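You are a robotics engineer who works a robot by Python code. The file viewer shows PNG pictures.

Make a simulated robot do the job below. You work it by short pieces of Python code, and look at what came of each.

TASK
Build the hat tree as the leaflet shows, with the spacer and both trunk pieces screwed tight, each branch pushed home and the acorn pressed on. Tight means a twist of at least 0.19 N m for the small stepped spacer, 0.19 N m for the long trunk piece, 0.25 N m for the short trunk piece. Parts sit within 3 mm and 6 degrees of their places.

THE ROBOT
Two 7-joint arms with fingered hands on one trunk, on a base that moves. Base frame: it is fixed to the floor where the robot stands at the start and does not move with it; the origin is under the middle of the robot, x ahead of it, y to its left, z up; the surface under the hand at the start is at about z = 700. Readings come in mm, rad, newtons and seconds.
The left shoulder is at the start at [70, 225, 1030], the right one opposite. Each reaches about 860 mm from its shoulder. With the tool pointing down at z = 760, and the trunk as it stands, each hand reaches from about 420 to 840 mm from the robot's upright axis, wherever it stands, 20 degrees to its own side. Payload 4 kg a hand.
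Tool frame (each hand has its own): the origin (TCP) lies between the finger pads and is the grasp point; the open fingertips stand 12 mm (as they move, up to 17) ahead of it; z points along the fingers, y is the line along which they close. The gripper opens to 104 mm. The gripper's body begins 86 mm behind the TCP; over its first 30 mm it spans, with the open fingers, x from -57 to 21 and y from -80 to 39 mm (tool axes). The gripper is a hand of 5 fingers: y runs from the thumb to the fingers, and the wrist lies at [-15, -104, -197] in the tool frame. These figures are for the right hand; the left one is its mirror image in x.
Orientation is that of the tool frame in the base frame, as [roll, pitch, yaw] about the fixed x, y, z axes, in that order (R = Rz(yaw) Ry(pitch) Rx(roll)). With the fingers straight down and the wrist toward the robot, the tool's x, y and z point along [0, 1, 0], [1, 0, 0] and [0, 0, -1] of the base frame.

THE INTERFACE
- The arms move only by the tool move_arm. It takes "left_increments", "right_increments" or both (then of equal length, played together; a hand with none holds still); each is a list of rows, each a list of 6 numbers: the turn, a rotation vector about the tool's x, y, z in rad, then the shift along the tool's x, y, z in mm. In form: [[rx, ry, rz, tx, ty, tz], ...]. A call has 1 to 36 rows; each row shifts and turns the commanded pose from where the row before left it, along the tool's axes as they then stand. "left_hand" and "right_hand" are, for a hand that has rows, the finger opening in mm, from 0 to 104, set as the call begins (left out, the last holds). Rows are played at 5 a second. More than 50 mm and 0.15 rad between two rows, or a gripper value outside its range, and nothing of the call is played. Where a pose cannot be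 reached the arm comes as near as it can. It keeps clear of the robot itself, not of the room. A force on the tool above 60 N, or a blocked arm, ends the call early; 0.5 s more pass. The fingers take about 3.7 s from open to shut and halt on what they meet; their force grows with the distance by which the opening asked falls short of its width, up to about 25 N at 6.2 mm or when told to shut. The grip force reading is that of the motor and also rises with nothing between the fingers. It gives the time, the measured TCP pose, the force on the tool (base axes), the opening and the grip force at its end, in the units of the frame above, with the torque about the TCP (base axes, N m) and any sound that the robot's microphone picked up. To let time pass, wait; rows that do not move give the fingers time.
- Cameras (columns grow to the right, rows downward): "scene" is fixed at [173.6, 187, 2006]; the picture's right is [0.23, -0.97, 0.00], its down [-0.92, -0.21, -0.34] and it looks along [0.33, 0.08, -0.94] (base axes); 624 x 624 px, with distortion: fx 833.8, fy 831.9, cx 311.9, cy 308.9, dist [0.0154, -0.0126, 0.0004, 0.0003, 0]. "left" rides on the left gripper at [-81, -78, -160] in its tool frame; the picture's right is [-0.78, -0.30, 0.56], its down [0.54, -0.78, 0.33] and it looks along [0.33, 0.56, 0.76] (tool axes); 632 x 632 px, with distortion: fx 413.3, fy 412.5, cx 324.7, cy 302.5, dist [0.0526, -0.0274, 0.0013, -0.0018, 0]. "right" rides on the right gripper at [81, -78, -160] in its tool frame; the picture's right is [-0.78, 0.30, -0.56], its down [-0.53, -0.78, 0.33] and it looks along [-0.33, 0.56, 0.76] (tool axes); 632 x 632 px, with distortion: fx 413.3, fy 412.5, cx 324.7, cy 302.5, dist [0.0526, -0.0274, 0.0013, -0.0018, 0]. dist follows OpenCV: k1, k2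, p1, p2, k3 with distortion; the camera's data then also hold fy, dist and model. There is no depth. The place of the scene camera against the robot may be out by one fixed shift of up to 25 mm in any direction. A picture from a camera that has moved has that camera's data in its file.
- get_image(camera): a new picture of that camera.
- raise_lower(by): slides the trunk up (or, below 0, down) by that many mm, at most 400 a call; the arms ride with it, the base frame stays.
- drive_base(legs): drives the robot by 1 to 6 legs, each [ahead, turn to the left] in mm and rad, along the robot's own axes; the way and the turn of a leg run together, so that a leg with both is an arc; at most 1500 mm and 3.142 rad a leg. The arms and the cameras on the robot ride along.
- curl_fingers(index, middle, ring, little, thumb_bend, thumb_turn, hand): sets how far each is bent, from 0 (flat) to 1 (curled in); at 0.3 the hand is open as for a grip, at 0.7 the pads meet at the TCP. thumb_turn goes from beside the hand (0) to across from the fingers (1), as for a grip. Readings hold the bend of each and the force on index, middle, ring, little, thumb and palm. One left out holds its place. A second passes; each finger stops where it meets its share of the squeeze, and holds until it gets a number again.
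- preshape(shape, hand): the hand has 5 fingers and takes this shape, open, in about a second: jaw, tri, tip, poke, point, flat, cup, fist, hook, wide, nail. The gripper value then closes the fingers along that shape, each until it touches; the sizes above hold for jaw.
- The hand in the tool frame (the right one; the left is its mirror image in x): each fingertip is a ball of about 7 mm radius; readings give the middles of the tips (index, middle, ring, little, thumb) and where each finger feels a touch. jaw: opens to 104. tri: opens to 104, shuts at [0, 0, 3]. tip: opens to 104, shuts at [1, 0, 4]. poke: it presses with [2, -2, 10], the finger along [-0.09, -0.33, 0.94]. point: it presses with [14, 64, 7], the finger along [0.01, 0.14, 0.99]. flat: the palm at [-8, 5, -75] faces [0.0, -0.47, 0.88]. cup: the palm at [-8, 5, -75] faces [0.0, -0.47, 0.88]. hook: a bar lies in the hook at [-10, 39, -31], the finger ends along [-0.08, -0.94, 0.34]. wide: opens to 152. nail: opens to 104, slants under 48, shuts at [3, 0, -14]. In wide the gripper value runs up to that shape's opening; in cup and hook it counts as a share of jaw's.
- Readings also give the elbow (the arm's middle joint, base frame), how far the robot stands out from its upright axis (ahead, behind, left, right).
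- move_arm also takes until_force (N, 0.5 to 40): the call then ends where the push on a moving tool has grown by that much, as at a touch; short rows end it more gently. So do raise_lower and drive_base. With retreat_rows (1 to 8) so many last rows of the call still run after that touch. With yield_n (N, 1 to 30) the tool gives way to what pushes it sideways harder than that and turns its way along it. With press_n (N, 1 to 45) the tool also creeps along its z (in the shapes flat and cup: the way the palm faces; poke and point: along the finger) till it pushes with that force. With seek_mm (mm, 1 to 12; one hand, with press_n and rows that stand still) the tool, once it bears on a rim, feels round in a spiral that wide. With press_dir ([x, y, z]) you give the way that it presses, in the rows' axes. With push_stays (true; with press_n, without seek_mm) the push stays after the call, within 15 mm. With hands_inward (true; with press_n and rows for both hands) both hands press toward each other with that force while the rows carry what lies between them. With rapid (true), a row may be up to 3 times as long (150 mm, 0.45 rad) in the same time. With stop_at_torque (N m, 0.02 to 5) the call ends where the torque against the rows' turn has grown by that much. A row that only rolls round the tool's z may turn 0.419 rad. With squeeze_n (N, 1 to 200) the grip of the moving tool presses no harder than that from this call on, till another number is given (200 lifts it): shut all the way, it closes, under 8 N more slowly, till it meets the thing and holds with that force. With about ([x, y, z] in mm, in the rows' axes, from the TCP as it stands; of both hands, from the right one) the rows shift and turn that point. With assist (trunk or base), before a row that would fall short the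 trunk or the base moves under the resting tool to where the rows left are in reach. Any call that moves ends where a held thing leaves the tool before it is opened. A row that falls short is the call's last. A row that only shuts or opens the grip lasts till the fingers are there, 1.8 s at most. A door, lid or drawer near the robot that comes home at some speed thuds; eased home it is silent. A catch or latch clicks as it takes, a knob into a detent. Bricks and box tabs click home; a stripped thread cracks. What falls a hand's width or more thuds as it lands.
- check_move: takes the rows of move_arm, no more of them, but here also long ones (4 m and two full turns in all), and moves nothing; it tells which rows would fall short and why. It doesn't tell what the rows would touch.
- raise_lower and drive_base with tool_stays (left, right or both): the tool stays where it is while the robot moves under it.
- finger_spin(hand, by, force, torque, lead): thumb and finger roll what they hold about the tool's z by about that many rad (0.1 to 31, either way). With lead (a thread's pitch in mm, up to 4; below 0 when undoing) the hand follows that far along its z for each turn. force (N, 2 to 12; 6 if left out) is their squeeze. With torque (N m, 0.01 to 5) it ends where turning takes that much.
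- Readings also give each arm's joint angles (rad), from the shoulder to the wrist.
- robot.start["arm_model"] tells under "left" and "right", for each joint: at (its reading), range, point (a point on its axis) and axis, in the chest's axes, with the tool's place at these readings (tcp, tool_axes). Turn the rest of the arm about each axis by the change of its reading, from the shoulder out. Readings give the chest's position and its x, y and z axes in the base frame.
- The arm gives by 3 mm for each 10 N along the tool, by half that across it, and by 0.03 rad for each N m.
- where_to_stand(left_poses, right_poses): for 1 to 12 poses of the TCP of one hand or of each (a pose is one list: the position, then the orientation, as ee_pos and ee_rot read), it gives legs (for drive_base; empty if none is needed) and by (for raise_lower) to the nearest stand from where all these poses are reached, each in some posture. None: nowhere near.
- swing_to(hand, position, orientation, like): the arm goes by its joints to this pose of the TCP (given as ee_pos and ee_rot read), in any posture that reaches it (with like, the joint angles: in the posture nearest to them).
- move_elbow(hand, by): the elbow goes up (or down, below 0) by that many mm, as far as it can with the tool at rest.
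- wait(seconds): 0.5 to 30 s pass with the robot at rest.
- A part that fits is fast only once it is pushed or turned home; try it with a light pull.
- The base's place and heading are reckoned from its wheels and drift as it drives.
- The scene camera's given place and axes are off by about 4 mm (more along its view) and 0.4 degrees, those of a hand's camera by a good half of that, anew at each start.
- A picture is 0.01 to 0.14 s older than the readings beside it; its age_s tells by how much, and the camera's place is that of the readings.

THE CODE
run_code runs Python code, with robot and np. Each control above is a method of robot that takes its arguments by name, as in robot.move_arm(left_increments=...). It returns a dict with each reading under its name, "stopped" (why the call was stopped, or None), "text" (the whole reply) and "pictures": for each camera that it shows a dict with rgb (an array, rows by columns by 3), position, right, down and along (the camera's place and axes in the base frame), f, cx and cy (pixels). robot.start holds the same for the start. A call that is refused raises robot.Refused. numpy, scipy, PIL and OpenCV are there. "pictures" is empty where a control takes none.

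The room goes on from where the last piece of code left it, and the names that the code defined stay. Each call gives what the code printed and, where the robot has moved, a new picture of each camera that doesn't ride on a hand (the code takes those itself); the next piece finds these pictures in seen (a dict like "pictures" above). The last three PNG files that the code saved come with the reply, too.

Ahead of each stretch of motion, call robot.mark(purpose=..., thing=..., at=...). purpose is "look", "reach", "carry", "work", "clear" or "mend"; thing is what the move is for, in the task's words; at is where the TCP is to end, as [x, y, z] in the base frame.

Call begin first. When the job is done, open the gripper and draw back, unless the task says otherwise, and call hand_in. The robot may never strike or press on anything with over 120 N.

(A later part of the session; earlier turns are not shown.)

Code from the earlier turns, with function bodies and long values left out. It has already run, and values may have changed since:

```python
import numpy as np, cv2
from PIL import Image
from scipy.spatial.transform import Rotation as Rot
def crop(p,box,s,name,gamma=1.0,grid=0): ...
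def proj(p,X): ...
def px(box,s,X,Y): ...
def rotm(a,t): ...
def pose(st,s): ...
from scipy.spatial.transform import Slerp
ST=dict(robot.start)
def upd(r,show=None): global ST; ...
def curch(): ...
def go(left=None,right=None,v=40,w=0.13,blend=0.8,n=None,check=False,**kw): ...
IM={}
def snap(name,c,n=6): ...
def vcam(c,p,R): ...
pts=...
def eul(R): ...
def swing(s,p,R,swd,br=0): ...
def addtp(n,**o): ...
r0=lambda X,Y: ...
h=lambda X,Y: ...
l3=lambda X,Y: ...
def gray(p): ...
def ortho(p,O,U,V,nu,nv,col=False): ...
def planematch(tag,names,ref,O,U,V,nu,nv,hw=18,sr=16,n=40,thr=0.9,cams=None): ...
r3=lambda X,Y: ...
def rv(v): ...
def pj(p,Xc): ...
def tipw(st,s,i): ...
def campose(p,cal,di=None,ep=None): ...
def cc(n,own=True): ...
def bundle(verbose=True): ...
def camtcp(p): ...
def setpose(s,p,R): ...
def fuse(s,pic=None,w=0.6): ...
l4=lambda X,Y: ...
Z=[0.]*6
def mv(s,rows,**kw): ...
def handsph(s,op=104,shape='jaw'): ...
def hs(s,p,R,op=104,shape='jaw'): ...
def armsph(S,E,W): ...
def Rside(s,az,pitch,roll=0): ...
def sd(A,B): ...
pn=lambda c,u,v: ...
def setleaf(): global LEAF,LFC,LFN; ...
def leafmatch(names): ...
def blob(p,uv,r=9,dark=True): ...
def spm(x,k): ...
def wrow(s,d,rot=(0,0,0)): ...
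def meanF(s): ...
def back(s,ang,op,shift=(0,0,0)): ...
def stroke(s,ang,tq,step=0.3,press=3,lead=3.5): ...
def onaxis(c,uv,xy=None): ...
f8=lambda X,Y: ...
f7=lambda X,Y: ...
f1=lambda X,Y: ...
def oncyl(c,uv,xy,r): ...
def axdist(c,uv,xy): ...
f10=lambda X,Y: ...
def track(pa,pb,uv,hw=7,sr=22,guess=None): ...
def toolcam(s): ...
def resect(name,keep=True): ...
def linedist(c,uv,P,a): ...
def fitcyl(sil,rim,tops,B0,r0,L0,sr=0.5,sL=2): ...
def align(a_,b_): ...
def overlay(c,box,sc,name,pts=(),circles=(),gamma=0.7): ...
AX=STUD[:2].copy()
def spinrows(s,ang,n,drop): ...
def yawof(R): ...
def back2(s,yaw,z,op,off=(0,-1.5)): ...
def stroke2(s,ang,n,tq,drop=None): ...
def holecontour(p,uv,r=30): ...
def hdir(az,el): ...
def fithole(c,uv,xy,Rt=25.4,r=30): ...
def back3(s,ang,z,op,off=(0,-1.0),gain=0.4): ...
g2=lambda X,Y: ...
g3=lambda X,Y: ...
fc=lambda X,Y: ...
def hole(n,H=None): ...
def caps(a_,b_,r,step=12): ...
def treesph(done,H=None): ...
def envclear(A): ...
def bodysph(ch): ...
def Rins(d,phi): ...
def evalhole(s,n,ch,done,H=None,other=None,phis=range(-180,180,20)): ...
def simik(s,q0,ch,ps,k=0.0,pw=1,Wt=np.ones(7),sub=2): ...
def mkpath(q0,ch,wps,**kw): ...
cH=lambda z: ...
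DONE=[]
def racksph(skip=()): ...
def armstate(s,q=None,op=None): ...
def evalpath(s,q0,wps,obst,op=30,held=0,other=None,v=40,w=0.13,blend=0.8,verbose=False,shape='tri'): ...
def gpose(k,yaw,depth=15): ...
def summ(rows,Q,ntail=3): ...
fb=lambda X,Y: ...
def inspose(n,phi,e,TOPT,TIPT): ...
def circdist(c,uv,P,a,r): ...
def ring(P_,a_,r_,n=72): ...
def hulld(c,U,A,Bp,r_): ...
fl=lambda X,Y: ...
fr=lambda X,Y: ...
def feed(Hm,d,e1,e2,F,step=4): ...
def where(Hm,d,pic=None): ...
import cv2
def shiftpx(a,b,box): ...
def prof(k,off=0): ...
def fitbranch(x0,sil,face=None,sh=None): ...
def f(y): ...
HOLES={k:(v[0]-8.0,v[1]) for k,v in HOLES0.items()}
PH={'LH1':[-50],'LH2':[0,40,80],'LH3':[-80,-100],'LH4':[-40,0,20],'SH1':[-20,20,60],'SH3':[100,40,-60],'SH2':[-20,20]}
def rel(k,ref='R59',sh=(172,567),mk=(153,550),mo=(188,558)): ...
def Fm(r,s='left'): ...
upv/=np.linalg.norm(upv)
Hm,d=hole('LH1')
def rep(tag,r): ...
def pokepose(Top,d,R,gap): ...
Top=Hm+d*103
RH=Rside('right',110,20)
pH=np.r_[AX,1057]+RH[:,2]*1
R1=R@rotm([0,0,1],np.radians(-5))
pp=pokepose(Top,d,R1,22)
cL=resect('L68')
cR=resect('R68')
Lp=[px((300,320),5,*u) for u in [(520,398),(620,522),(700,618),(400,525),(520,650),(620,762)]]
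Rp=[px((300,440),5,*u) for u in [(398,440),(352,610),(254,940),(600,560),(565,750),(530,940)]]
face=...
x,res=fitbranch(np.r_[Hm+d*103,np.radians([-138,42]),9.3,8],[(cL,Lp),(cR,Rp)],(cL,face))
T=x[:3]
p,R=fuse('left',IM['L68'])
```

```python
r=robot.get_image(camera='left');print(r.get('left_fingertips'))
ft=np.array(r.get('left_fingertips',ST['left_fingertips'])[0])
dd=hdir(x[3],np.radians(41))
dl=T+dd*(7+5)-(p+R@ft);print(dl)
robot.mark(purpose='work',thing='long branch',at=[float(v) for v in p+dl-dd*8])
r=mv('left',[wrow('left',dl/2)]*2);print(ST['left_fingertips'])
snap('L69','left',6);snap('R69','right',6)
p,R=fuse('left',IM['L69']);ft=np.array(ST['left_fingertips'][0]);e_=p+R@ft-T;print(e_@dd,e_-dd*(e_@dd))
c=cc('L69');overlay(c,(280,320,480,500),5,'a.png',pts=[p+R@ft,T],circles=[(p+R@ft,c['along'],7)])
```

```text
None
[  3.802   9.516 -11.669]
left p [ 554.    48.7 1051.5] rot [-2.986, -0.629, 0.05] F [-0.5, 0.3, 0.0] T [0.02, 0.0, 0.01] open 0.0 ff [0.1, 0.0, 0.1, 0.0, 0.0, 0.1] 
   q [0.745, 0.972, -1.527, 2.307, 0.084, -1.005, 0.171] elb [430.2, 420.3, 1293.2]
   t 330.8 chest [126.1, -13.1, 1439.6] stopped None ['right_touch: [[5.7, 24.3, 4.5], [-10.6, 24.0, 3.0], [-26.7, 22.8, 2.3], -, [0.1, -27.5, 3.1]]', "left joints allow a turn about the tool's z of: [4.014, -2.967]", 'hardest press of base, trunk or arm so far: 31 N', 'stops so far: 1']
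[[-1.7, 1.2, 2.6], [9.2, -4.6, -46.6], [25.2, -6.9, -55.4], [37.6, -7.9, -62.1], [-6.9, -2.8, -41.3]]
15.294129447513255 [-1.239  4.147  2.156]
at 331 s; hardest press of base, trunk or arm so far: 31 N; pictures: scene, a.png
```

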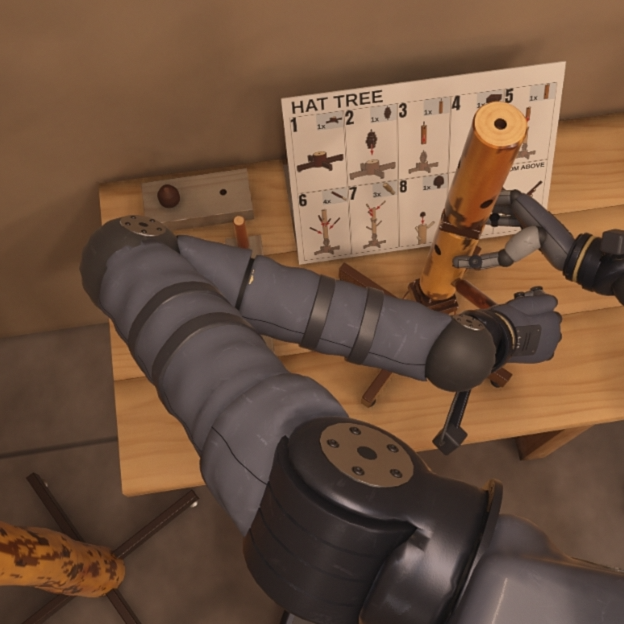

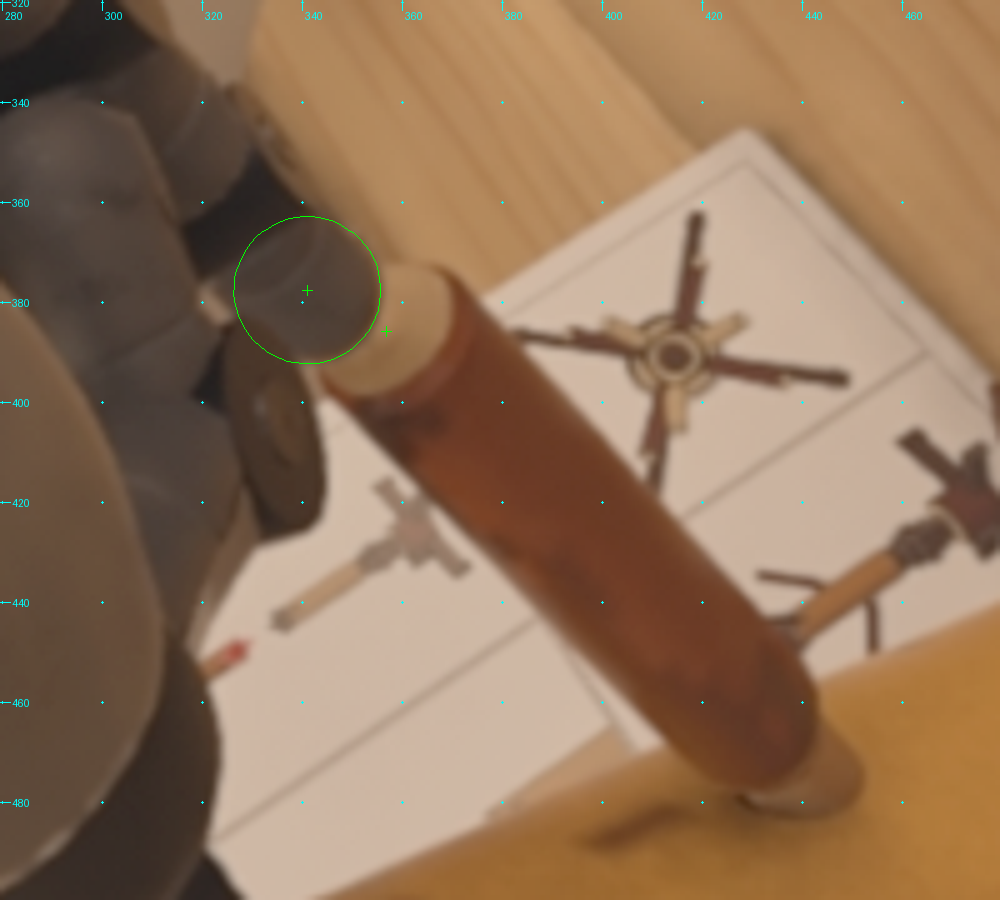

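```python
dl=-(e_-dd*7.0);lat=dl-dd*(dl@dd)
r=upd(robot.move_arm(left_increments=[wrow('left',lat+dd*(dl@dd)*0.5),wrow('left',dd*(dl@dd)*0.5)]))
d=dd;p0=pose(ST,'left')[0]
def rep2(tag,r):
    snap('R'+tag,'right',3);x_=rel('R'+tag,'R69',(404,509),None,(416,499));f_=Fm(r)
    print(tag,f_,'R',ST['right_wrist_force'],x_[:2],ST['left_finger forces'][0],ST['left_fingertips'][0],((pose(ST,'left')[0]-p0)@d).round(1),[l for l in r['text'].split('\n') if 'sound' in l or 'heard' in l or 'click' in l]);return f_,x_
rep2('70_0',r)
for i in range(1,8):
    r=upd(robot.move_arm(left_increments=[wrow('left',-d*2.2)]*2));f_,x_=rep2('70_%d'%i,r)
    if f_[0]>27 or np.linalg.norm(f_[1])>3.5 or x_[0]<-2: break
snap('L70','left',6)
a=crop(IM['R69'],(370,470,450,550),8,'a.png',0.7,grid=10);b=crop(IM['R70_%d'%i],(370,470,450,550),8,'a.png',0.7,grid=10)
im=Image.new('RGB',(1280,640));im.paste(a,(0,0));im.paste(b,(640,0));im.save('a.png')
crop(IM['L70'],(280,320,480,500),5,'b.png',0.7,grid=20)
```

```text
70_0 (0.0, array([0.5, 0. , 0.5])) R [0.8, 1.4, 0.6] (np.float64(0.11), array([ 0.08, -0.06])) 0.0 [-1.7, 1.2, 2.6] 0.0 []
70_1 (7.4, array([ 0.8, -0. ,  0.6])) R [1.9, 2.3, 0.5] (np.float64(-0.04), array([ 0.22, -0.43])) 6.0 [-2.2, -0.3, 3.2] 0.7 []
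70_2 (11.8, array([0.2, 1.6, 1.4])) R [3.3, 2.7, 0.0] (np.float64(-0.17), array([ 0.16, -1.04])) 11.9 [-1.5, 0.9, 2.3] -0.5 []
70_3 (17.0, array([1.5, 0.7, 1.8])) R [4.5, 3.0, 0.1] (np.float64(-0.31), array([-0.07, -1.58])) 17.5 [-2.0, -0.6, 2.5] -0.9 []
70_4 (24.2, array([2.2, 0.8, 2.5])) R [4.4, 3.7, -0.8] (np.float64(-0.53), array([ 0.63, -2.16])) 24.4 [-2.0, -0.6, 2.5] -1.6 []
70_5 (30.8, array([1.3, 5.1, 5.1])) R [5.9, 3.1, 0.1] (np.float64(-0.74), array([ 0.65, -3.05])) 31.1 [-2.0, -0.6, 2.5] -1.2 []
at 336 s; hardest press of base, trunk or arm so far: 31 N; pictures: scene, a.png, b.png
```

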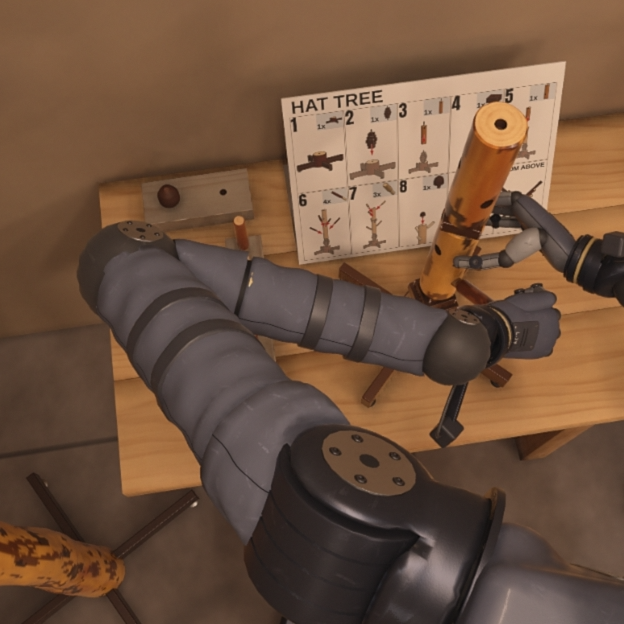

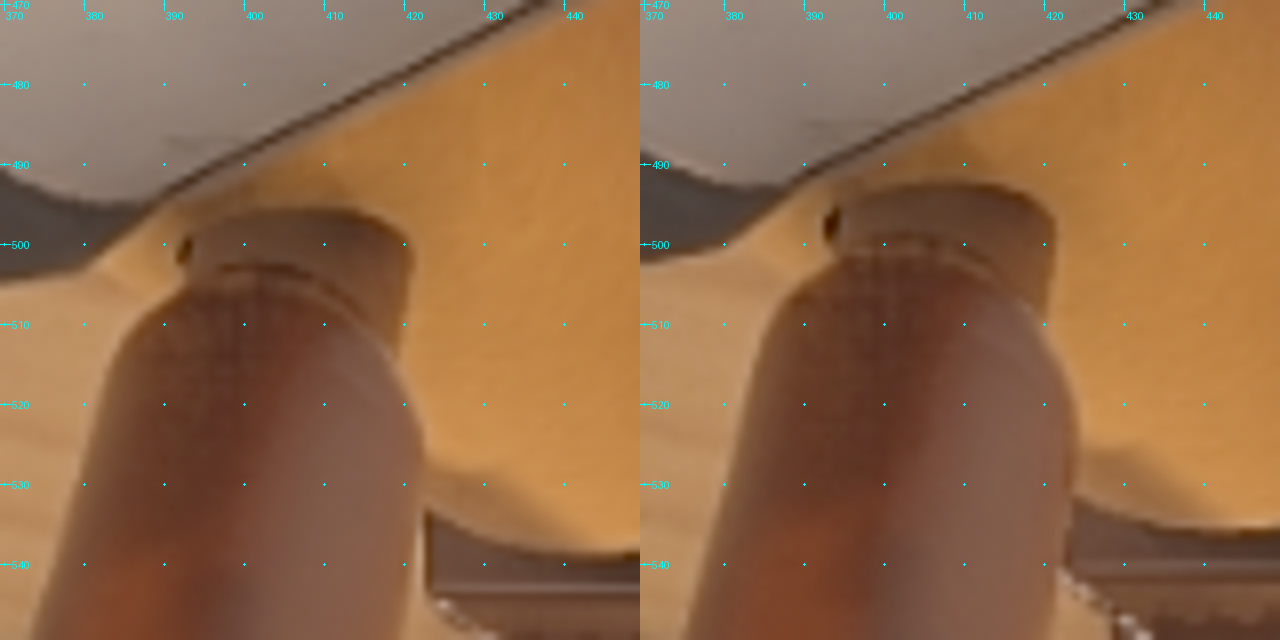

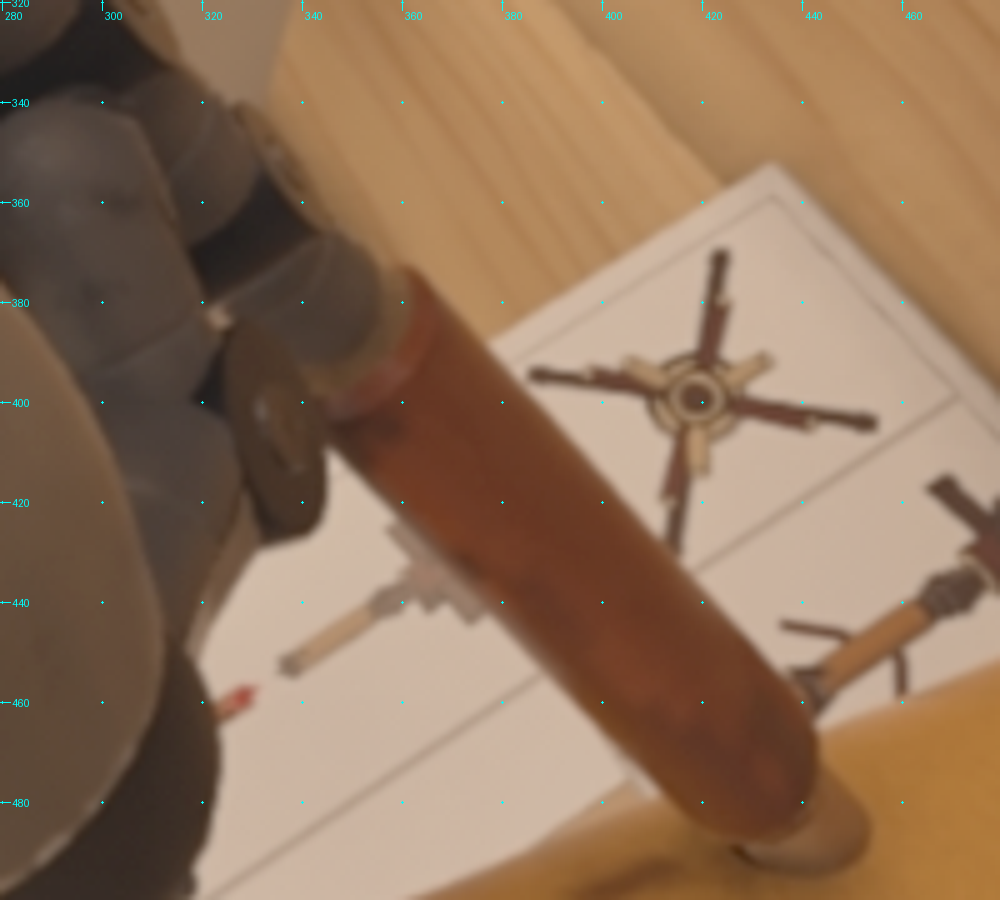

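```python
p,R=pose(ST,'left');oth=armstate('right')
Rg=align(-pose(IM['L66']['st'],'left')[1][:,2],d)@pose(IM['L66']['st'],'left')[1]@rotm([0,0,1],np.radians(-5))@rotm([1,0,0],0.0)
pg=T-Rg@np.array([0,0.5,-12.])
print(sd(hs('left',p+d*10,R,104,'tri'),np.vstack([oth,treesph([])])),sd(hs('left',pg,Rg,60,'tri'),np.vstack([oth,treesph([])])))
robot.mark(purpose='work',thing='long branch',at=[float(v) for v in pg])
r=upd(robot.move_arm(left_increments=[wrow('left',d*11)]*3));rep2('71',r)
r=upd(robot.preshape(shape='tri',hand='left'))
go(left=[(pg,Rg)],v=12,w=0.07,left_hand=38)
snap('L71','left',6);tc=toolcam('left')
p,R=fuse('left',IM['L71']);print(R.T@(T-p))
c=cc('L71');overlay(c,(270,300,470,460),5,'a.png',pts=[T],circles=[(T,d,8)])
```

```text
32.40108933666666 18.31658538294468
71 (-1.3, array([ 0.1, -0. ,  0. ])) R [-0.2, -1.3, 0.6] (np.float64(-0.03), array([0.83, 0.31])) 0.0 [-2.0, -0.6, 2.5] 9.1 []
left p [ 567.7   56.9 1029.1] rot [-2.622, -0.713, 0.019] F [-0.1, 0.8, -0.6] T [0.01, -0.03, -0.01] open 38.8 ff [0.0, 0.1, 0.0, 0.0, 0.0, 0.0] 
   q [0.745, 0.714, -1.562, 2.166, 0.03, -1.475, 0.159] elb [456.2, 355.8, 1245.7]
   t 339.7 chest [126.7, -13.2, 1439.6] stopped None ['right_touch: [[5.6, 24.3, 4.0], [-12.3, 23.9, 3.0], [-27.4, 23.4, 2.5], -, [-0.4, -25.7, 2.6]]', "left joints allow a turn about the tool's z of: [1.92, -2.618]", 'hardest press of base, trunk or arm so far: 31 N', 'stops so far: 1']
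   err left [-2.326 -0.949  0.884] [-0.003 -0.002  0.002]
[  1.073   0.3   -10.261]
at 340 s; hardest press of base, trunk or arm so far: 31 N; pictures: scene, a.png
```

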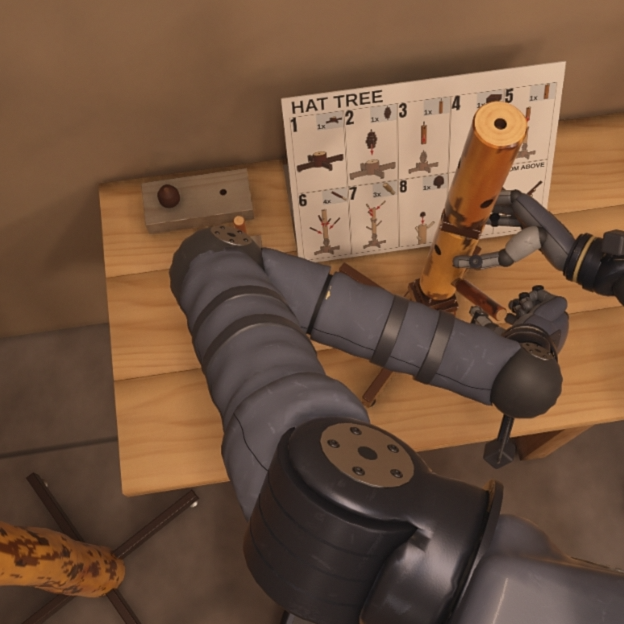

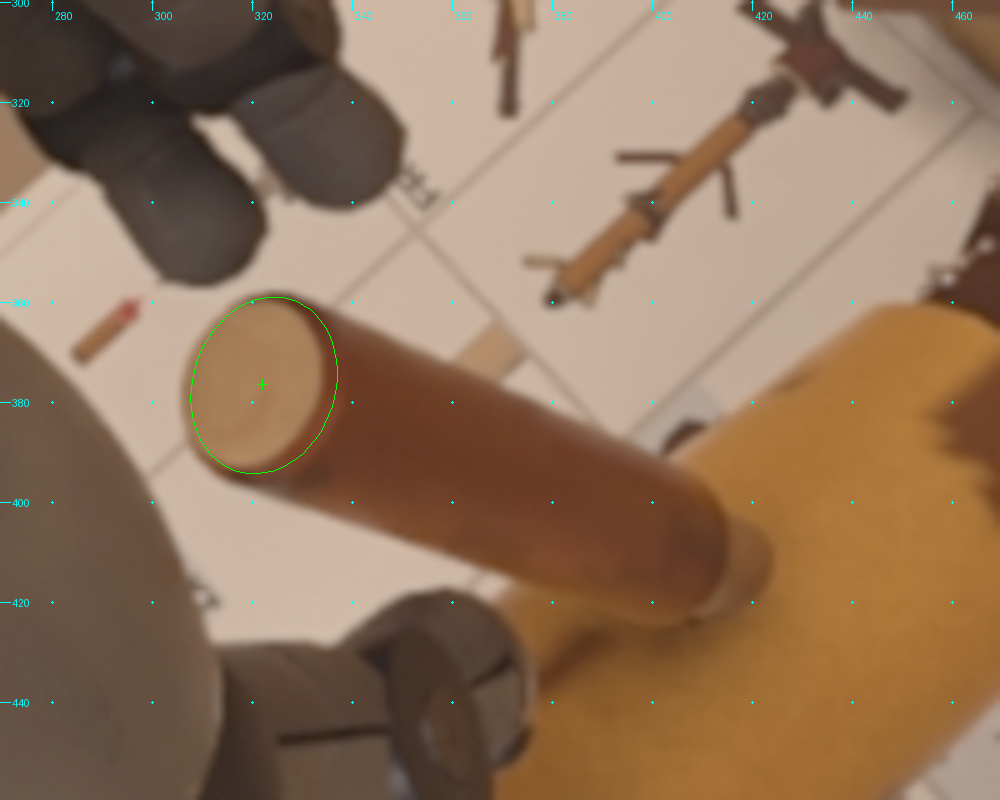

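```python
p,R=pose(ST,'left')
r=upd(robot.move_arm(left_increments=[wrow('left',R@np.array([1.5,0,1.5])+upv*0.8),Z]+[Z]*5,left_hand=2,squeeze_n=10));p0=pose(ST,'left')[0];rep2('72_0',r);print(ST['left_finger forces'])
r=upd(robot.move_arm(left_increments=[wrow('left',d*2),Z,Z,Z,Z]));rep2('72_1',r);print(ST['left_finger forces'])
```

```text
72_0 (0.0, array([-0., -0., -0.])) R [-1.3, 1.1, -0.4] (np.float64(-0.94), array([1.2 , 0.51])) 3.0 [-9.2, 8.8, 4.6] 0.0 []
[3.0, 3.1, 0.0, 0.0, 5.5, 0.0]
72_1 (-0.3, array([-0.1, -0.1, -0.1])) R [-0.7, 0.4, -0.6] (np.float64(0.46), array([1.28, 0.55])) 4.4 [-9.2, 8.8, 4.6] 2.4 []
[4.4, 4.6, 0.0, 0.1, 7.8, 0.0]
at 343 s; hardest press of base, trunk or arm so far: 31 N; pictures: scene
```

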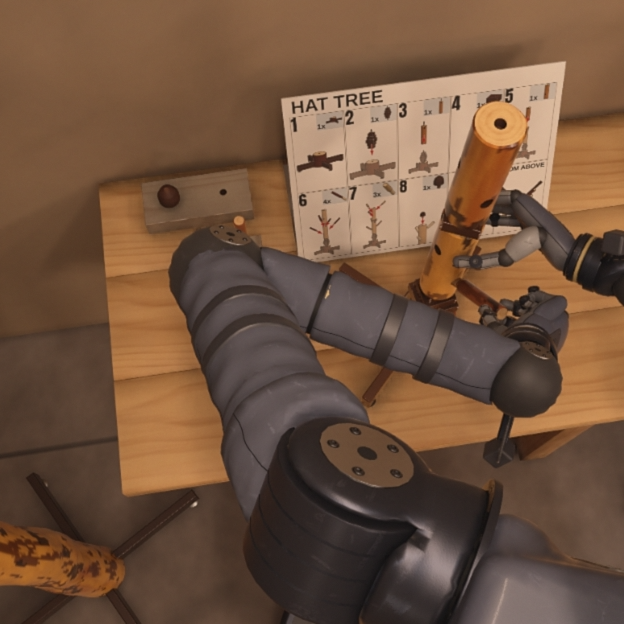

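```python
p,R=pose(ST,'left')
robot.mark(purpose='work',thing='long branch',at=[float(v) for v in p-d*3])
r=upd(robot.move_arm(left_increments=[wrow('left',-d*2.2)]*2));rep2('73',r)
DONE.append('LH1');LH1TOP=T.copy()
qL=np.array(ST['left_joint angles']);qR=np.array(ST['right_joint angles']);ch=curch()
pr,Rr=pose(ST,'right')
for P_,az,pit in [((730,-10,1050),100,22),((760,-80,1050),100,10),((780,-80,1080),100,5),((790,-60,1080),105,5),((760,-120,1080),95,5),((810,-40,1080),110,5)]:
    Rw=Rside('right',az,pit);P_=np.array(P_,float)
    rr,QR=evalpath('right',qR,[(pr-Rr[:,2]*50,Rr),(P_,Rw)],treesph(['LH1']),op=80,shape='jaw');c=vcam('right',P_,Rw)
    print(P_,az,pit,summ(rr,QR),'\n   cam',c['position'].round(),[tuple(proj(c,hole(n)[0]).round().astype(int).tolist()) for n in HOLES],proj(c,np.r_[AX,1350]).round())
    oth=armstate('right',QR[-1],80)
    print('   ',[(n,int(min(sd(oth,hs('left',hole(n)[0]+hole(n)[1]*((86 if n[0]=='L' else 48)+e),Rins(hole(n)[1],ph),30,'tri')) for e in (0,55) for ph in PH[n]))) for n in HOLES])
```

```text
73 (3.4, array([-0.5,  0.3, -0.1])) R [-0.5, 0.6, -1.1] (np.float64(-2.66), array([0.94, 0.08])) 4.7 [-9.2, 8.8, 4.6] -0.6 []
[ 730.  -10. 1050.] 100 22 n6 arm128 body108 hand11 held11 oth999 marg43 err0 j6[-0.74 -0.66] dq0.08 
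   cam [ 674. -140. 1185.] [(176, 561), (142, 464), (48, 496), (49, 427), (-304, 382), (-331, 263), (-204, 178)] [23749.  7171.]
    [('LH1', 85), ('LH2', 147), ('LH3', 206), ('LH4', 29), ('SH1', 174), ('SH3', 276), ('SH2', 199)]
[ 760.  -80. 1050.] 100 10 n8 arm128 body108 hand11 held11 oth999 marg18 err11 j6[-1.08 -0.66] dq0.24 
   cam [ 708. -235. 1157.] [(161, 584), (134, 500), (54, 530), (38, 474), (-218, 461), (-243, 380), (-312, 300)] [-133.  275.]
    [('LH1', 136), ('LH2', 220), ('LH3', 272), ('LH4', 102), ('SH1', 184), ('SH3', 323), ('SH2', 259)]
[ 780.  -80. 1080.] 100 5 n8 arm128 body108 hand11 held11 oth999 marg9 err17 j6[-1.12 -0.66] dq0.45 
   cam [ 730. -244. 1174.] [(205, 633), (176, 548), (102, 581), (86, 531), (-143, 533), (-168, 455), (-241, 391)] [-334.  349.]
    [('LH1', 147), ('LH2', 225), ('LH3', 273), ('LH4', 80), ('SH1', 175), ('SH3', 304), ('SH2', 232)]
[ 790.  -60. 1080.] 105 5 n8 arm128 body108 hand11 held11 oth999 marg25 err34 j6[-1.10 -0.66] dq0.35 
   cam [ 754. -227. 1174.] [(211, 630), (184, 541), (110, 572), (92, 527), (-139, 526), (-161, 443), (-241, 383)] [-335.  338.]
    [('LH1', 134), ('LH2', 203), ('LH3', 255), ('LH4', 61), ('SH1', 175), ('SH3', 284), ('SH2', 215)]
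[ 760. -120. 1080.] 95 5 n9 arm128 body108 hand11 held11 oth999 marg25 err0 j6[-1.11 -0.66] dq0.20 
   cam [ 696. -279. 1174.] [(194, 616), (165, 539), (96, 571), (82, 517), (-129, 520), (-156, 453), (-216, 390)] [-337.  356.]
    [('LH1', 169), ('LH2', 266), ('LH3', 306), ('LH4', 114), ('SH1', 201), ('SH3', 340), ('SH2', 263)]
[ 810.  -40. 1080.] 110 5 n8 arm128 body108 hand11 held11 oth999 marg28 err57 j6[-1.08 -0.66] dq0.31 
   cam [ 789. -210. 1174.] [(208, 643), (184, 550), (108, 580), (86, 542), (-150, 540), (-169, 450), (-258, 395)] [-324.  345.]
    [('LH1', 127), ('LH2', 184), ('LH3', 239), ('LH4', 41), ('SH1', 174), ('SH3', 264), ('SH2', 196)]
at 344 s; hardest press of base, trunk or arm so far: 31 N; pictures: scene
```

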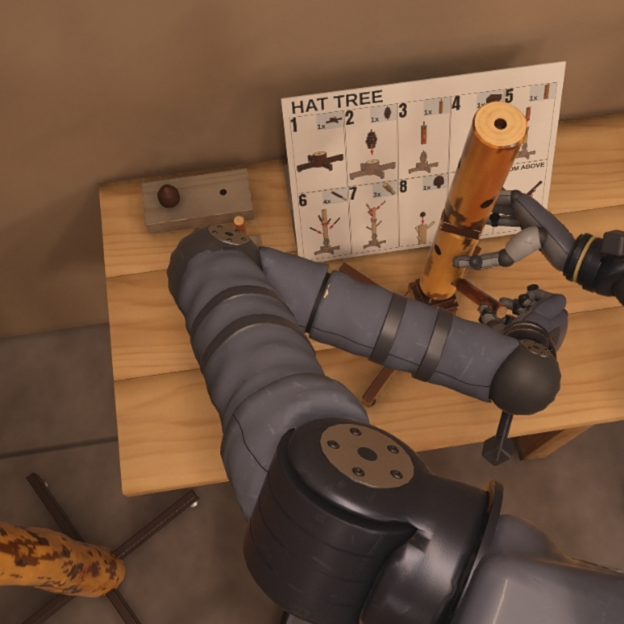

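```python
snap('R73b','right',12);snap('L73','left',12)
im=Image.new('RGB',(1440,960))
for i,k in enumerate(['R69','R70_5','R71','R72_0','R72_1','R73b']):
    im.paste(crop(IM[k],(375,480,435,540),8,'a.png',0.6,grid=10),((i%3)*480,(i//3)*480))
im.save('a.png')
im=Image.new('RGB',(1440,960))
for i,k in enumerate(['L52','L60','L66','L71','L73']):
    im.paste(crop(IM[k],(380,375,440,435),8,'b.png',0.6,grid=10),((i%3)*480,(i//3)*480))
im.save('b.png')
```

```text
at 344 s; hardest press of base, trunk or arm so far: 31 N; pictures: a.png, b.png
```

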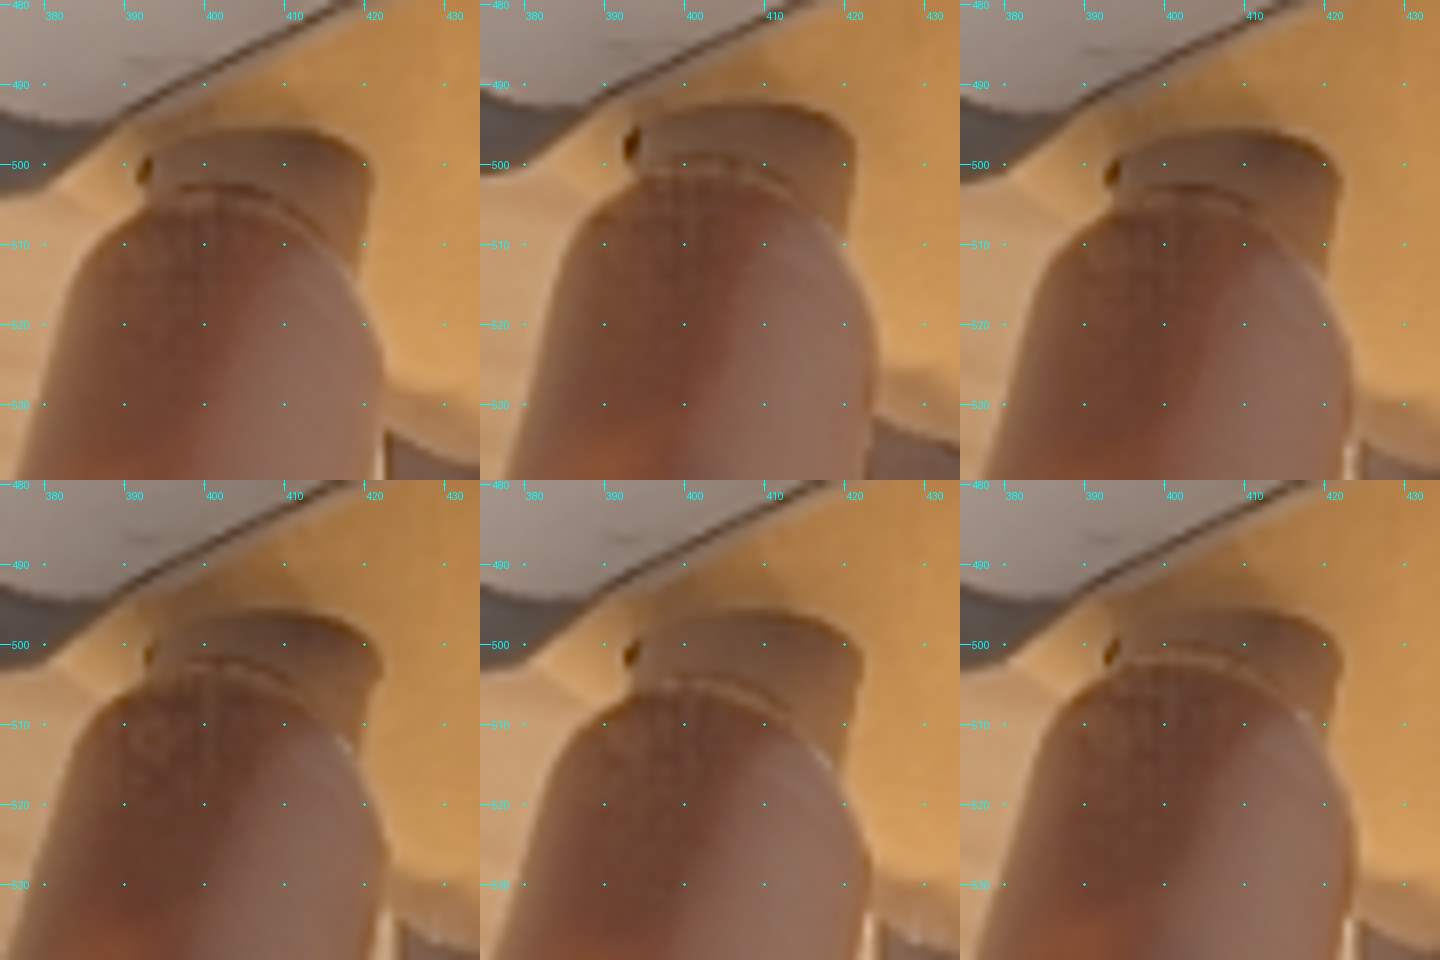

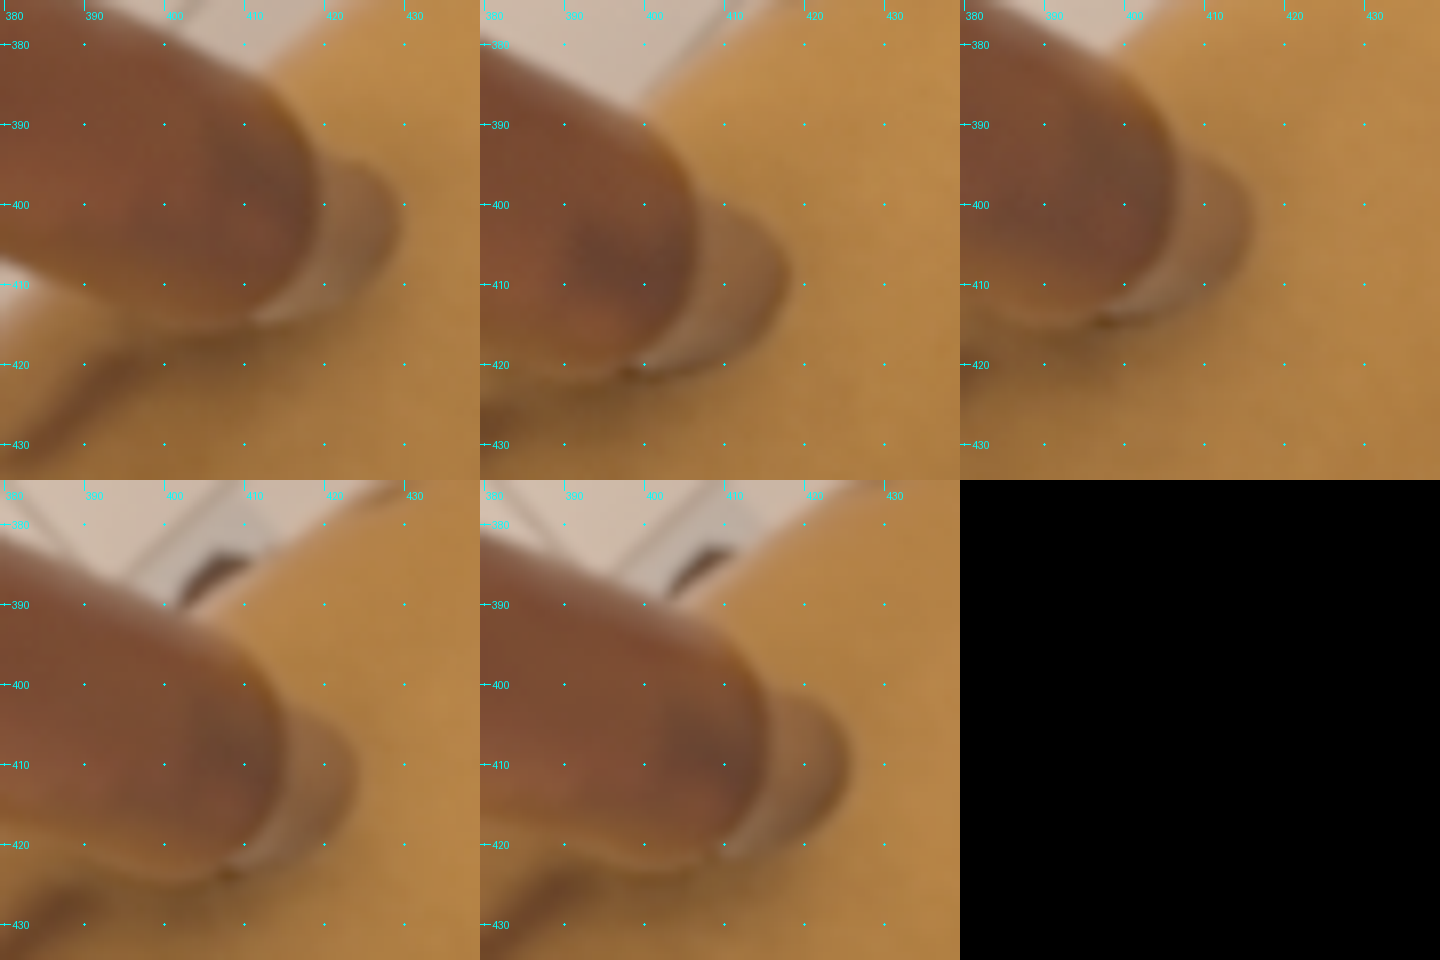

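```python
from matplotlib.path import Path as MP
HP=MP(np.array([(470,410),(640,320),(700,330),(950,560),(950,950),(860,950),(700,720),(560,790),(370,790),(370,690),(500,650),(540,540),(470,470)])/1.5)
pts=np.array([hole(n)[0]+hole(n)[1]*e for n in list(HOLES)[1:] for e in (0,25)]+[np.r_[AX,1315],np.r_[AX,1350]])
res=[]
for X in (620,660,700,740):
  for Y in (-60,-100,-140):
    for Zz in (1040,1080,1120):
      for az in (100,112,124):
        for pit in (10,0,-10):
            Rw=Rside('right',az,pit);P_=np.array([X,Y,Zz],float);c=vcam('right',P_,Rw);U=proj(c,pts)
            if ((pts-c['position'])@c['along']/np.linalg.norm(pts-c['position'],axis=1)).min()<0.7: continue
            m=min(U.min(),632-U.max())
            if m<15 or HP.contains_points(U).any(): continue
            res.append((np.linalg.norm(P_-pr)+200*Rot.from_matrix(Rw@Rr.T).magnitude(),P_,az,pit,m))
res.sort(key=lambda t:t[0]);print(len(res))
for cst,P_,az,pit,m in res[:16]:
    Rw=Rside('right',az,pit)
    rr,QR=evalpath('right',qR,[(pr-Rr[:,2]*50,Rr),(P_,Rw)],treesph(['LH1']),op=80,shape='jaw');oth=armstate('right',QR[-1],80)
    print(P_,az,pit,int(m),summ(rr,QR),[int(min(sd(oth,hs('left',hole(n)[0]+hole(n)[1]*((86 if n[0]=='L' else 48)+e),Rins(hole(n)[1],ph),30,'tri')) for e in (0,55) for ph in PH[n])) for n in ('LH4','SH1','SH2')])
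```

```text
Traceback (most recent call last):
  File "code112", line 1, in <module>
    from matplotlib.path import Path as MP
ModuleNotFoundError: No module named 'matplotlib'
at 344 s; hardest press of base, trunk or arm so far: 31 N; pictures: none, as the robot has not moved
```

```python
HP=(np.array([(470,410),(640,320),(700,330),(950,560),(950,950),(860,950),(700,720),(560,790),(370,790),(370,690),(500,650),(540,540),(470,470)])/1.5).astype(np.float32)
pts=np.array([hole(n)[0]+hole(n)[1]*e for n in list(HOLES)[1:] for e in (0,25)]+[np.r_[AX,1315],np.r_[AX,1350]])
res=[]
for X in (620,660,700,740):
  for Y in (-60,-100,-140):
    for Zz in (1040,1080,1120,1160):
      for az in (100,112,124):
        for pit in (10,0,-10):
            Rw=Rside('right',az,pit);P_=np.array([X,Y,Zz],float);c=vcam('right',P_,Rw);U=proj(c,pts)
            if ((pts-c['position'])@c['along']/np.linalg.norm(pts-c['position'],axis=1)).min()<0.7: continue
            m=min(U.min(),632-U.max())
            if m<15 or any(cv2.pointPolygonTest(HP,(float(u[0]),float(u[1])),False)>0 for u in U): continue
            res.append((np.linalg.norm(P_-pr)+200*Rot.from_matrix(Rw@Rr.T).magnitude(),P_,az,pit,m))
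res.sort(key=lambda t:t[0]);print(len(res))
for cst,P_,az,pit,m in res[:16]:
    Rw=Rside('right',az,pit)
    rr,QR=evalpath('right',qR,[(pr-Rr[:,2]*50,Rr),(P_,Rw)],treesph(['LH1']),op=80,shape='jaw');oth=armstate('right',QR[-1],80)
    print(P_,az,pit,int(m),summ(rr,QR),[int(min(sd(oth,hs('left',hole(n)[0]+hole(n)[1]*((86 if n[0]=='L' else 48)+e),Rins(hole(n)[1],ph),30,'tri')) for e in (0,55) for ph in PH[n])) for n in ('LH4','SH1','SH2')])
```

```text
7
[ 660. -140. 1160.] 112 0 16 n9 arm128 body108 hand11 held11 oth999 marg54 err0 j6[-1.24 -0.66] dq0.09 [64, 191, 202]
[ 620. -140. 1160.] 112 0 46 n9 arm128 body108 hand12 held12 oth999 marg57 err0 j6[-1.17 -0.66] dq0.08 [65, 176, 210]
[ 700. -140. 1160.] 124 0 30 n9 arm128 body108 hand11 held11 oth999 marg14 err9 j6[-1.63 -0.66] dq0.26 [63, 182, 190]
[ 660. -140. 1120.] 112 -10 24 n9 arm128 body108 hand11 held11 oth999 marg49 err0 j6[-1.41 -0.66] dq0.12 [97, 208, 230]
[ 620. -140. 1120.] 112 -10 49 n9 arm128 body108 hand11 held11 oth999 marg52 err0 j6[-1.33 -0.66] dq0.10 [107, 196, 235]
[ 700. -140. 1120.] 124 -10 36 n9 arm128 body108 hand11 held11 oth999 marg9 err31 j6[-1.64 -0.66] dq0.46 [76, 191, 210]
[ 740. -140. 1120.] 124 -10 16 n9 arm128 body108 hand11 held11 oth999 marg19 err52 j6[-1.54 -0.66] dq0.41 [62, 194, 199]
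at 344 s; hardest press of base, trunk or arm so far: 31 N; pictures: none, as the robot has not moved
```

```python
import time
PW=np.array([630,-140,1120.]);RW=Rside('right',112,-10)
rr,QRW=evalpath('right',qR,[(pr-Rr[:,2]*50,Rr),(PW,RW)],treesph(['LH1']),op=80,shape='jaw');OTH=armstate('right',QRW[-1],80)
def mid(R0,R1,t): return Slerp([0,1],Rot.from_matrix([R0,R1]))(t).as_matrix()
def score(rows,Q,nhead=2,ntail=3):
    c=min(rows[:,0].min(),rows[:,1].min()+10,rows[nhead:-ntail,2].min(),rows[nhead:-ntail,3].min()+8,rows[:,4].min())
    return len(rows)+max(0,35-c)*0.5+max(0,18-rows[2:,5].min())*0.4+rows[:,6].max()*2+max(0,np.abs(np.diff(Q,axis=0)).max()-0.25)*30+np.abs(np.diff(Q,axis=0)).sum()*0.5
def optvia(q0,pre,post,obst,held,op,nhead=2,ntail=3,iters=40,seed=0,nv=1,init=None):
    rng=np.random.default_rng(seed);(pa,Ra),(pb,Rb)=pre[-1],post[0]
    def mk(x): return pre+[(pa+(pb-pa)*t+x[i,:3],Rot.from_rotvec(x[i,3:]).as_matrix()@mid(Ra,Rb,t)) for i,t in enumerate((np.arange(nv)+1)/(nv+1))]+post
    def ev(x):
        rows,Q=evalpath('left',q0,mk(x),obst,op=op,held=held,other=OTH);return score(rows,Q,nhead,ntail),rows,Q
    x=np.zeros((nv,6)) if init is None else np.array(init,float);b=ev(x)
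    for i in range(iters):
        s=1-0.75*i/iters;y=x+rng.normal(size=(nv,6))*np.r_[[45]*3,[0.18]*3]*s*(rng.random((nv,6))<0.6);e=ev(y)
        if e[0]<b[0]: x,b=y,e
    return b[0],mk(x),b[1],b[2],x
t0=time.time()
p,R=pose(ST,'left');pre=[(p+d*35,R)]
N_TOP=np.array([0,1.,-17]);N_TIP=np.array([0,1.,113])
for k in ('b5','b4'):
  for yaw in (-115,-95,-75,-50,-25):
    g=gpose(k,yaw,17);post=[(g[0]+[0,0,75],g[1]),(g[0]+[0,0,30],g[1])]
    A=optvia(qL,pre,post,np.vstack([treesph(DONE),racksph([k])]),0,38,iters=0,init=[[-50,-20,20,0,0,0]])
    print(k,yaw,round(A[0],1),summ(A[2],A[3]))
    for ph in (-40,0,40,80):
        rows,Q=evalpath('left',A[3][-1],[(g[0]+[0,0,110],g[1]),inspose('LH2',ph,70,N_TOP,N_TIP),inspose('LH2',ph,22,N_TOP,N_TIP)],np.vstack([treesph(DONE),racksph([k])]),op=14,held=113,other=OTH)
        print('      ',ph,round(score(rows,Q),1),summ(rows,Q))
print(time.time()-t0)
```

```text
b5 -115 42.1 n13 arm129 body95 hand1 held1 oth135 marg18 err0 j6[-1.50 -0.43] dq0.60
       -40 1318.0 n27 arm18 body222 hand30 held23 oth254 marg0 err569 j6[-2.01 -1.06] dq4.49
       0 32.7 n27 arm80 body239 hand30 held24 oth255 marg47 err0 j6[-1.53 -1.04] dq0.17
       40 26.2 n22 arm83 body239 hand30 held25 oth255 marg62 err0 j6[-1.29 -1.06] dq0.16
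       80 20.9 n17 arm52 body239 hand30 held26 oth256 marg48 err0 j6[-1.52 -1.06] dq0.16
b5 -95 46.4 n13 arm122 body92 hand1 held1 oth135 marg17 err0 j6[-1.51 -0.29] dq0.69
       -40 40.3 n29 arm45 body231 hand34 held22 oth254 marg11 err0 j6[-1.90 -0.72] dq0.24
       0 29.8 n24 arm80 body240 hand34 held24 oth255 marg44 err0 j6[-1.56 -0.82] dq0.21
       40 23.0 n19 arm83 body240 hand34 held26 oth255 marg52 err0 j6[-1.29 -0.86] dq0.20
       80 19.2 n15 arm53 body238 hand33 held26 oth256 marg50 err0 j6[-1.49 -0.86] dq0.18
b5 -75 69.1 n13 arm117 body89 hand0 held0 oth135 marg11 err0 j6[-1.52 -0.14] dq1.32
       -40 41.4 n27 arm45 body230 hand33 held24 oth254 marg8 err0 j6[-1.92 -0.49] dq0.33
       0 28.8 n22 arm81 body240 hand33 held25 oth255 marg39 err0 j6[-1.61 -0.58] dq0.28
       40 21.8 n17 arm84 body240 hand33 held26 oth255 marg46 err0 j6[-1.33 -0.62] dq0.27
       80 18.4 n14 arm54 body237 hand32 held26 oth256 marg44 err0 j6[-1.51 -0.63] dq0.24
b5 -50 33.5 n13 arm99 body86 hand0 held0 oth135 marg16 err0 j6[-1.53 0.32] dq0.25
       -40 602.7 n23 arm-26 body153 hand28 held24 oth243 marg0 err198 j6[0.15 2.01] dq4.52
       0 1403.3 n19 arm17 body-8 hand27 held26 oth255 marg0 err619 j6[0.21 1.98] dq3.83
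       40 56.1 n15 arm76 body240 hand27 held26 oth255 marg0 err9 j6[0.25 1.02] dq0.59
       80 24.1 n14 arm54 body240 hand27 held26 oth256 marg43 err0 j6[0.27 1.46] dq0.42
b5 -25 44.7 n14 arm99 body81 hand-1 held-1 oth135 marg16 err0 j6[-1.55 -0.12] dq0.46
       -40 47.6 n21 arm46 body230 hand24 held25 oth254 marg7 err0 j6[-1.93 -0.13] dq0.76
       0 44.2 n16 arm83 body239 hand24 held26 oth255 marg39 err0 j6[-1.61 -0.13] dq0.99
       40 51.1 n14 arm86 body239 hand24 held26 oth255 marg72 err0 j6[-1.23 -0.11] dq1.26
       80 25.2 n14 arm54 body239 hand24 held25 oth256 marg46 err0 j6[-0.17 1.44] dq0.43
b4 -115 44.9 n14 arm134 body98 hand1 held1 oth135 marg20 err0 j6[-1.50 -0.46] dq0.53
       -40 1421.7 n27 arm21 body221 hand26 held29 oth254 marg0 err621 j6[-2.01 -1.22] dq4.48
       0 31.3 n27 arm79 body231 hand25 held29 oth255 marg46 err0 j6[-1.54 -1.13] dq0.19
       40 25.3 n22 arm80 body231 hand25 held29 oth255 marg66 err0 j6[-1.30 -1.20] dq0.19
       80 20.2 n17 arm50 body231 hand26 held29 oth256 marg44 err0 j6[-1.57 -1.22] dq0.20
b4 -95 49.4 n14 arm127 body98 hand0 held0 oth135 marg19 err0 j6[-1.51 -0.33] dq0.63
       -40 37.9 n29 arm45 body230 hand28 held28 oth254 marg11 err0 j6[-1.89 -0.82] dq0.22
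       0 28.5 n24 arm80 body234 hand28 held28 oth255 marg44 err0 j6[-1.56 -0.93] dq0.20
       40 22.5 n19 arm82 body234 hand28 held28 oth255 marg57 err0 j6[-1.30 -1.02] dq0.19
       80 18.7 n15 arm52 body234 hand28 held28 oth256 marg49 err0 j6[-1.51 -1.02] dq0.17
b4 -75 56.1 n14 arm121 body97 hand-2 held-2 oth135 marg19 err0 j6[-1.52 -0.19] dq0.82
       -40 38.2 n27 arm45 body230 hand32 held29 oth254 marg9 err0 j6[-1.91 -0.61] dq0.29
       0 26.9 n22 arm80 body236 hand32 held29 oth255 marg41 err0 j6[-1.59 -0.70] dq0.25
       40 20.7 n17 arm83 body236 hand32 held29 oth255 marg51 err0 j6[-1.32 -0.76] dq0.24
       80 16.8 n13 arm53 body236 hand32 held29 oth256 marg49 err0 j6[-1.51 -0.77] dq0.22
b4 -50 45.3 n14 arm113 body94 hand-4 held-4 oth135 marg19 err0 j6[-1.53 0.45] dq0.48
       -40 1142.7 n23 arm31 body145 hand34 held29 oth83 marg0 err498 j6[0.13 1.90] dq3.57
       0 751.0 n19 arm28 body142 hand34 held29 oth233 marg0 err287 j6[-1.27 1.44] dq4.64
       40 50.6 n15 arm75 body250 hand34 held29 oth255 marg0 err9 j6[0.33 1.02] dq0.44
       80 20.7 n13 arm53 body250 hand34 held29 oth256 marg29 err0 j6[0.36 1.37] dq0.36
b4 -25 39.3 n14 arm100 body93 hand-6 held-6 oth135 marg19 err0 j6[-1.54 0.06] dq0.27
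       -40 43.7 n21 arm46 body231 hand29 held29 oth254 marg14 err0 j6[-1.86 0.04] dq0.74
       0 49.0 n16 arm82 body235 hand29 held29 oth255 marg8 err0 j6[-1.40 0.04] dq1.01
       40 62.7 n13 arm85 body235 hand29 held29 oth255 marg27 err7 j6[-1.13 0.04] dq1.22
       80 31.1 n13 arm54 body235 hand29 held29 oth256 marg54 err0 j6[-0.01 1.39] dq0.70
2.0843684673309326
at 344 s; hardest press of base, trunk or arm so far: 31 N; pictures: none, as the robot has not moved
```

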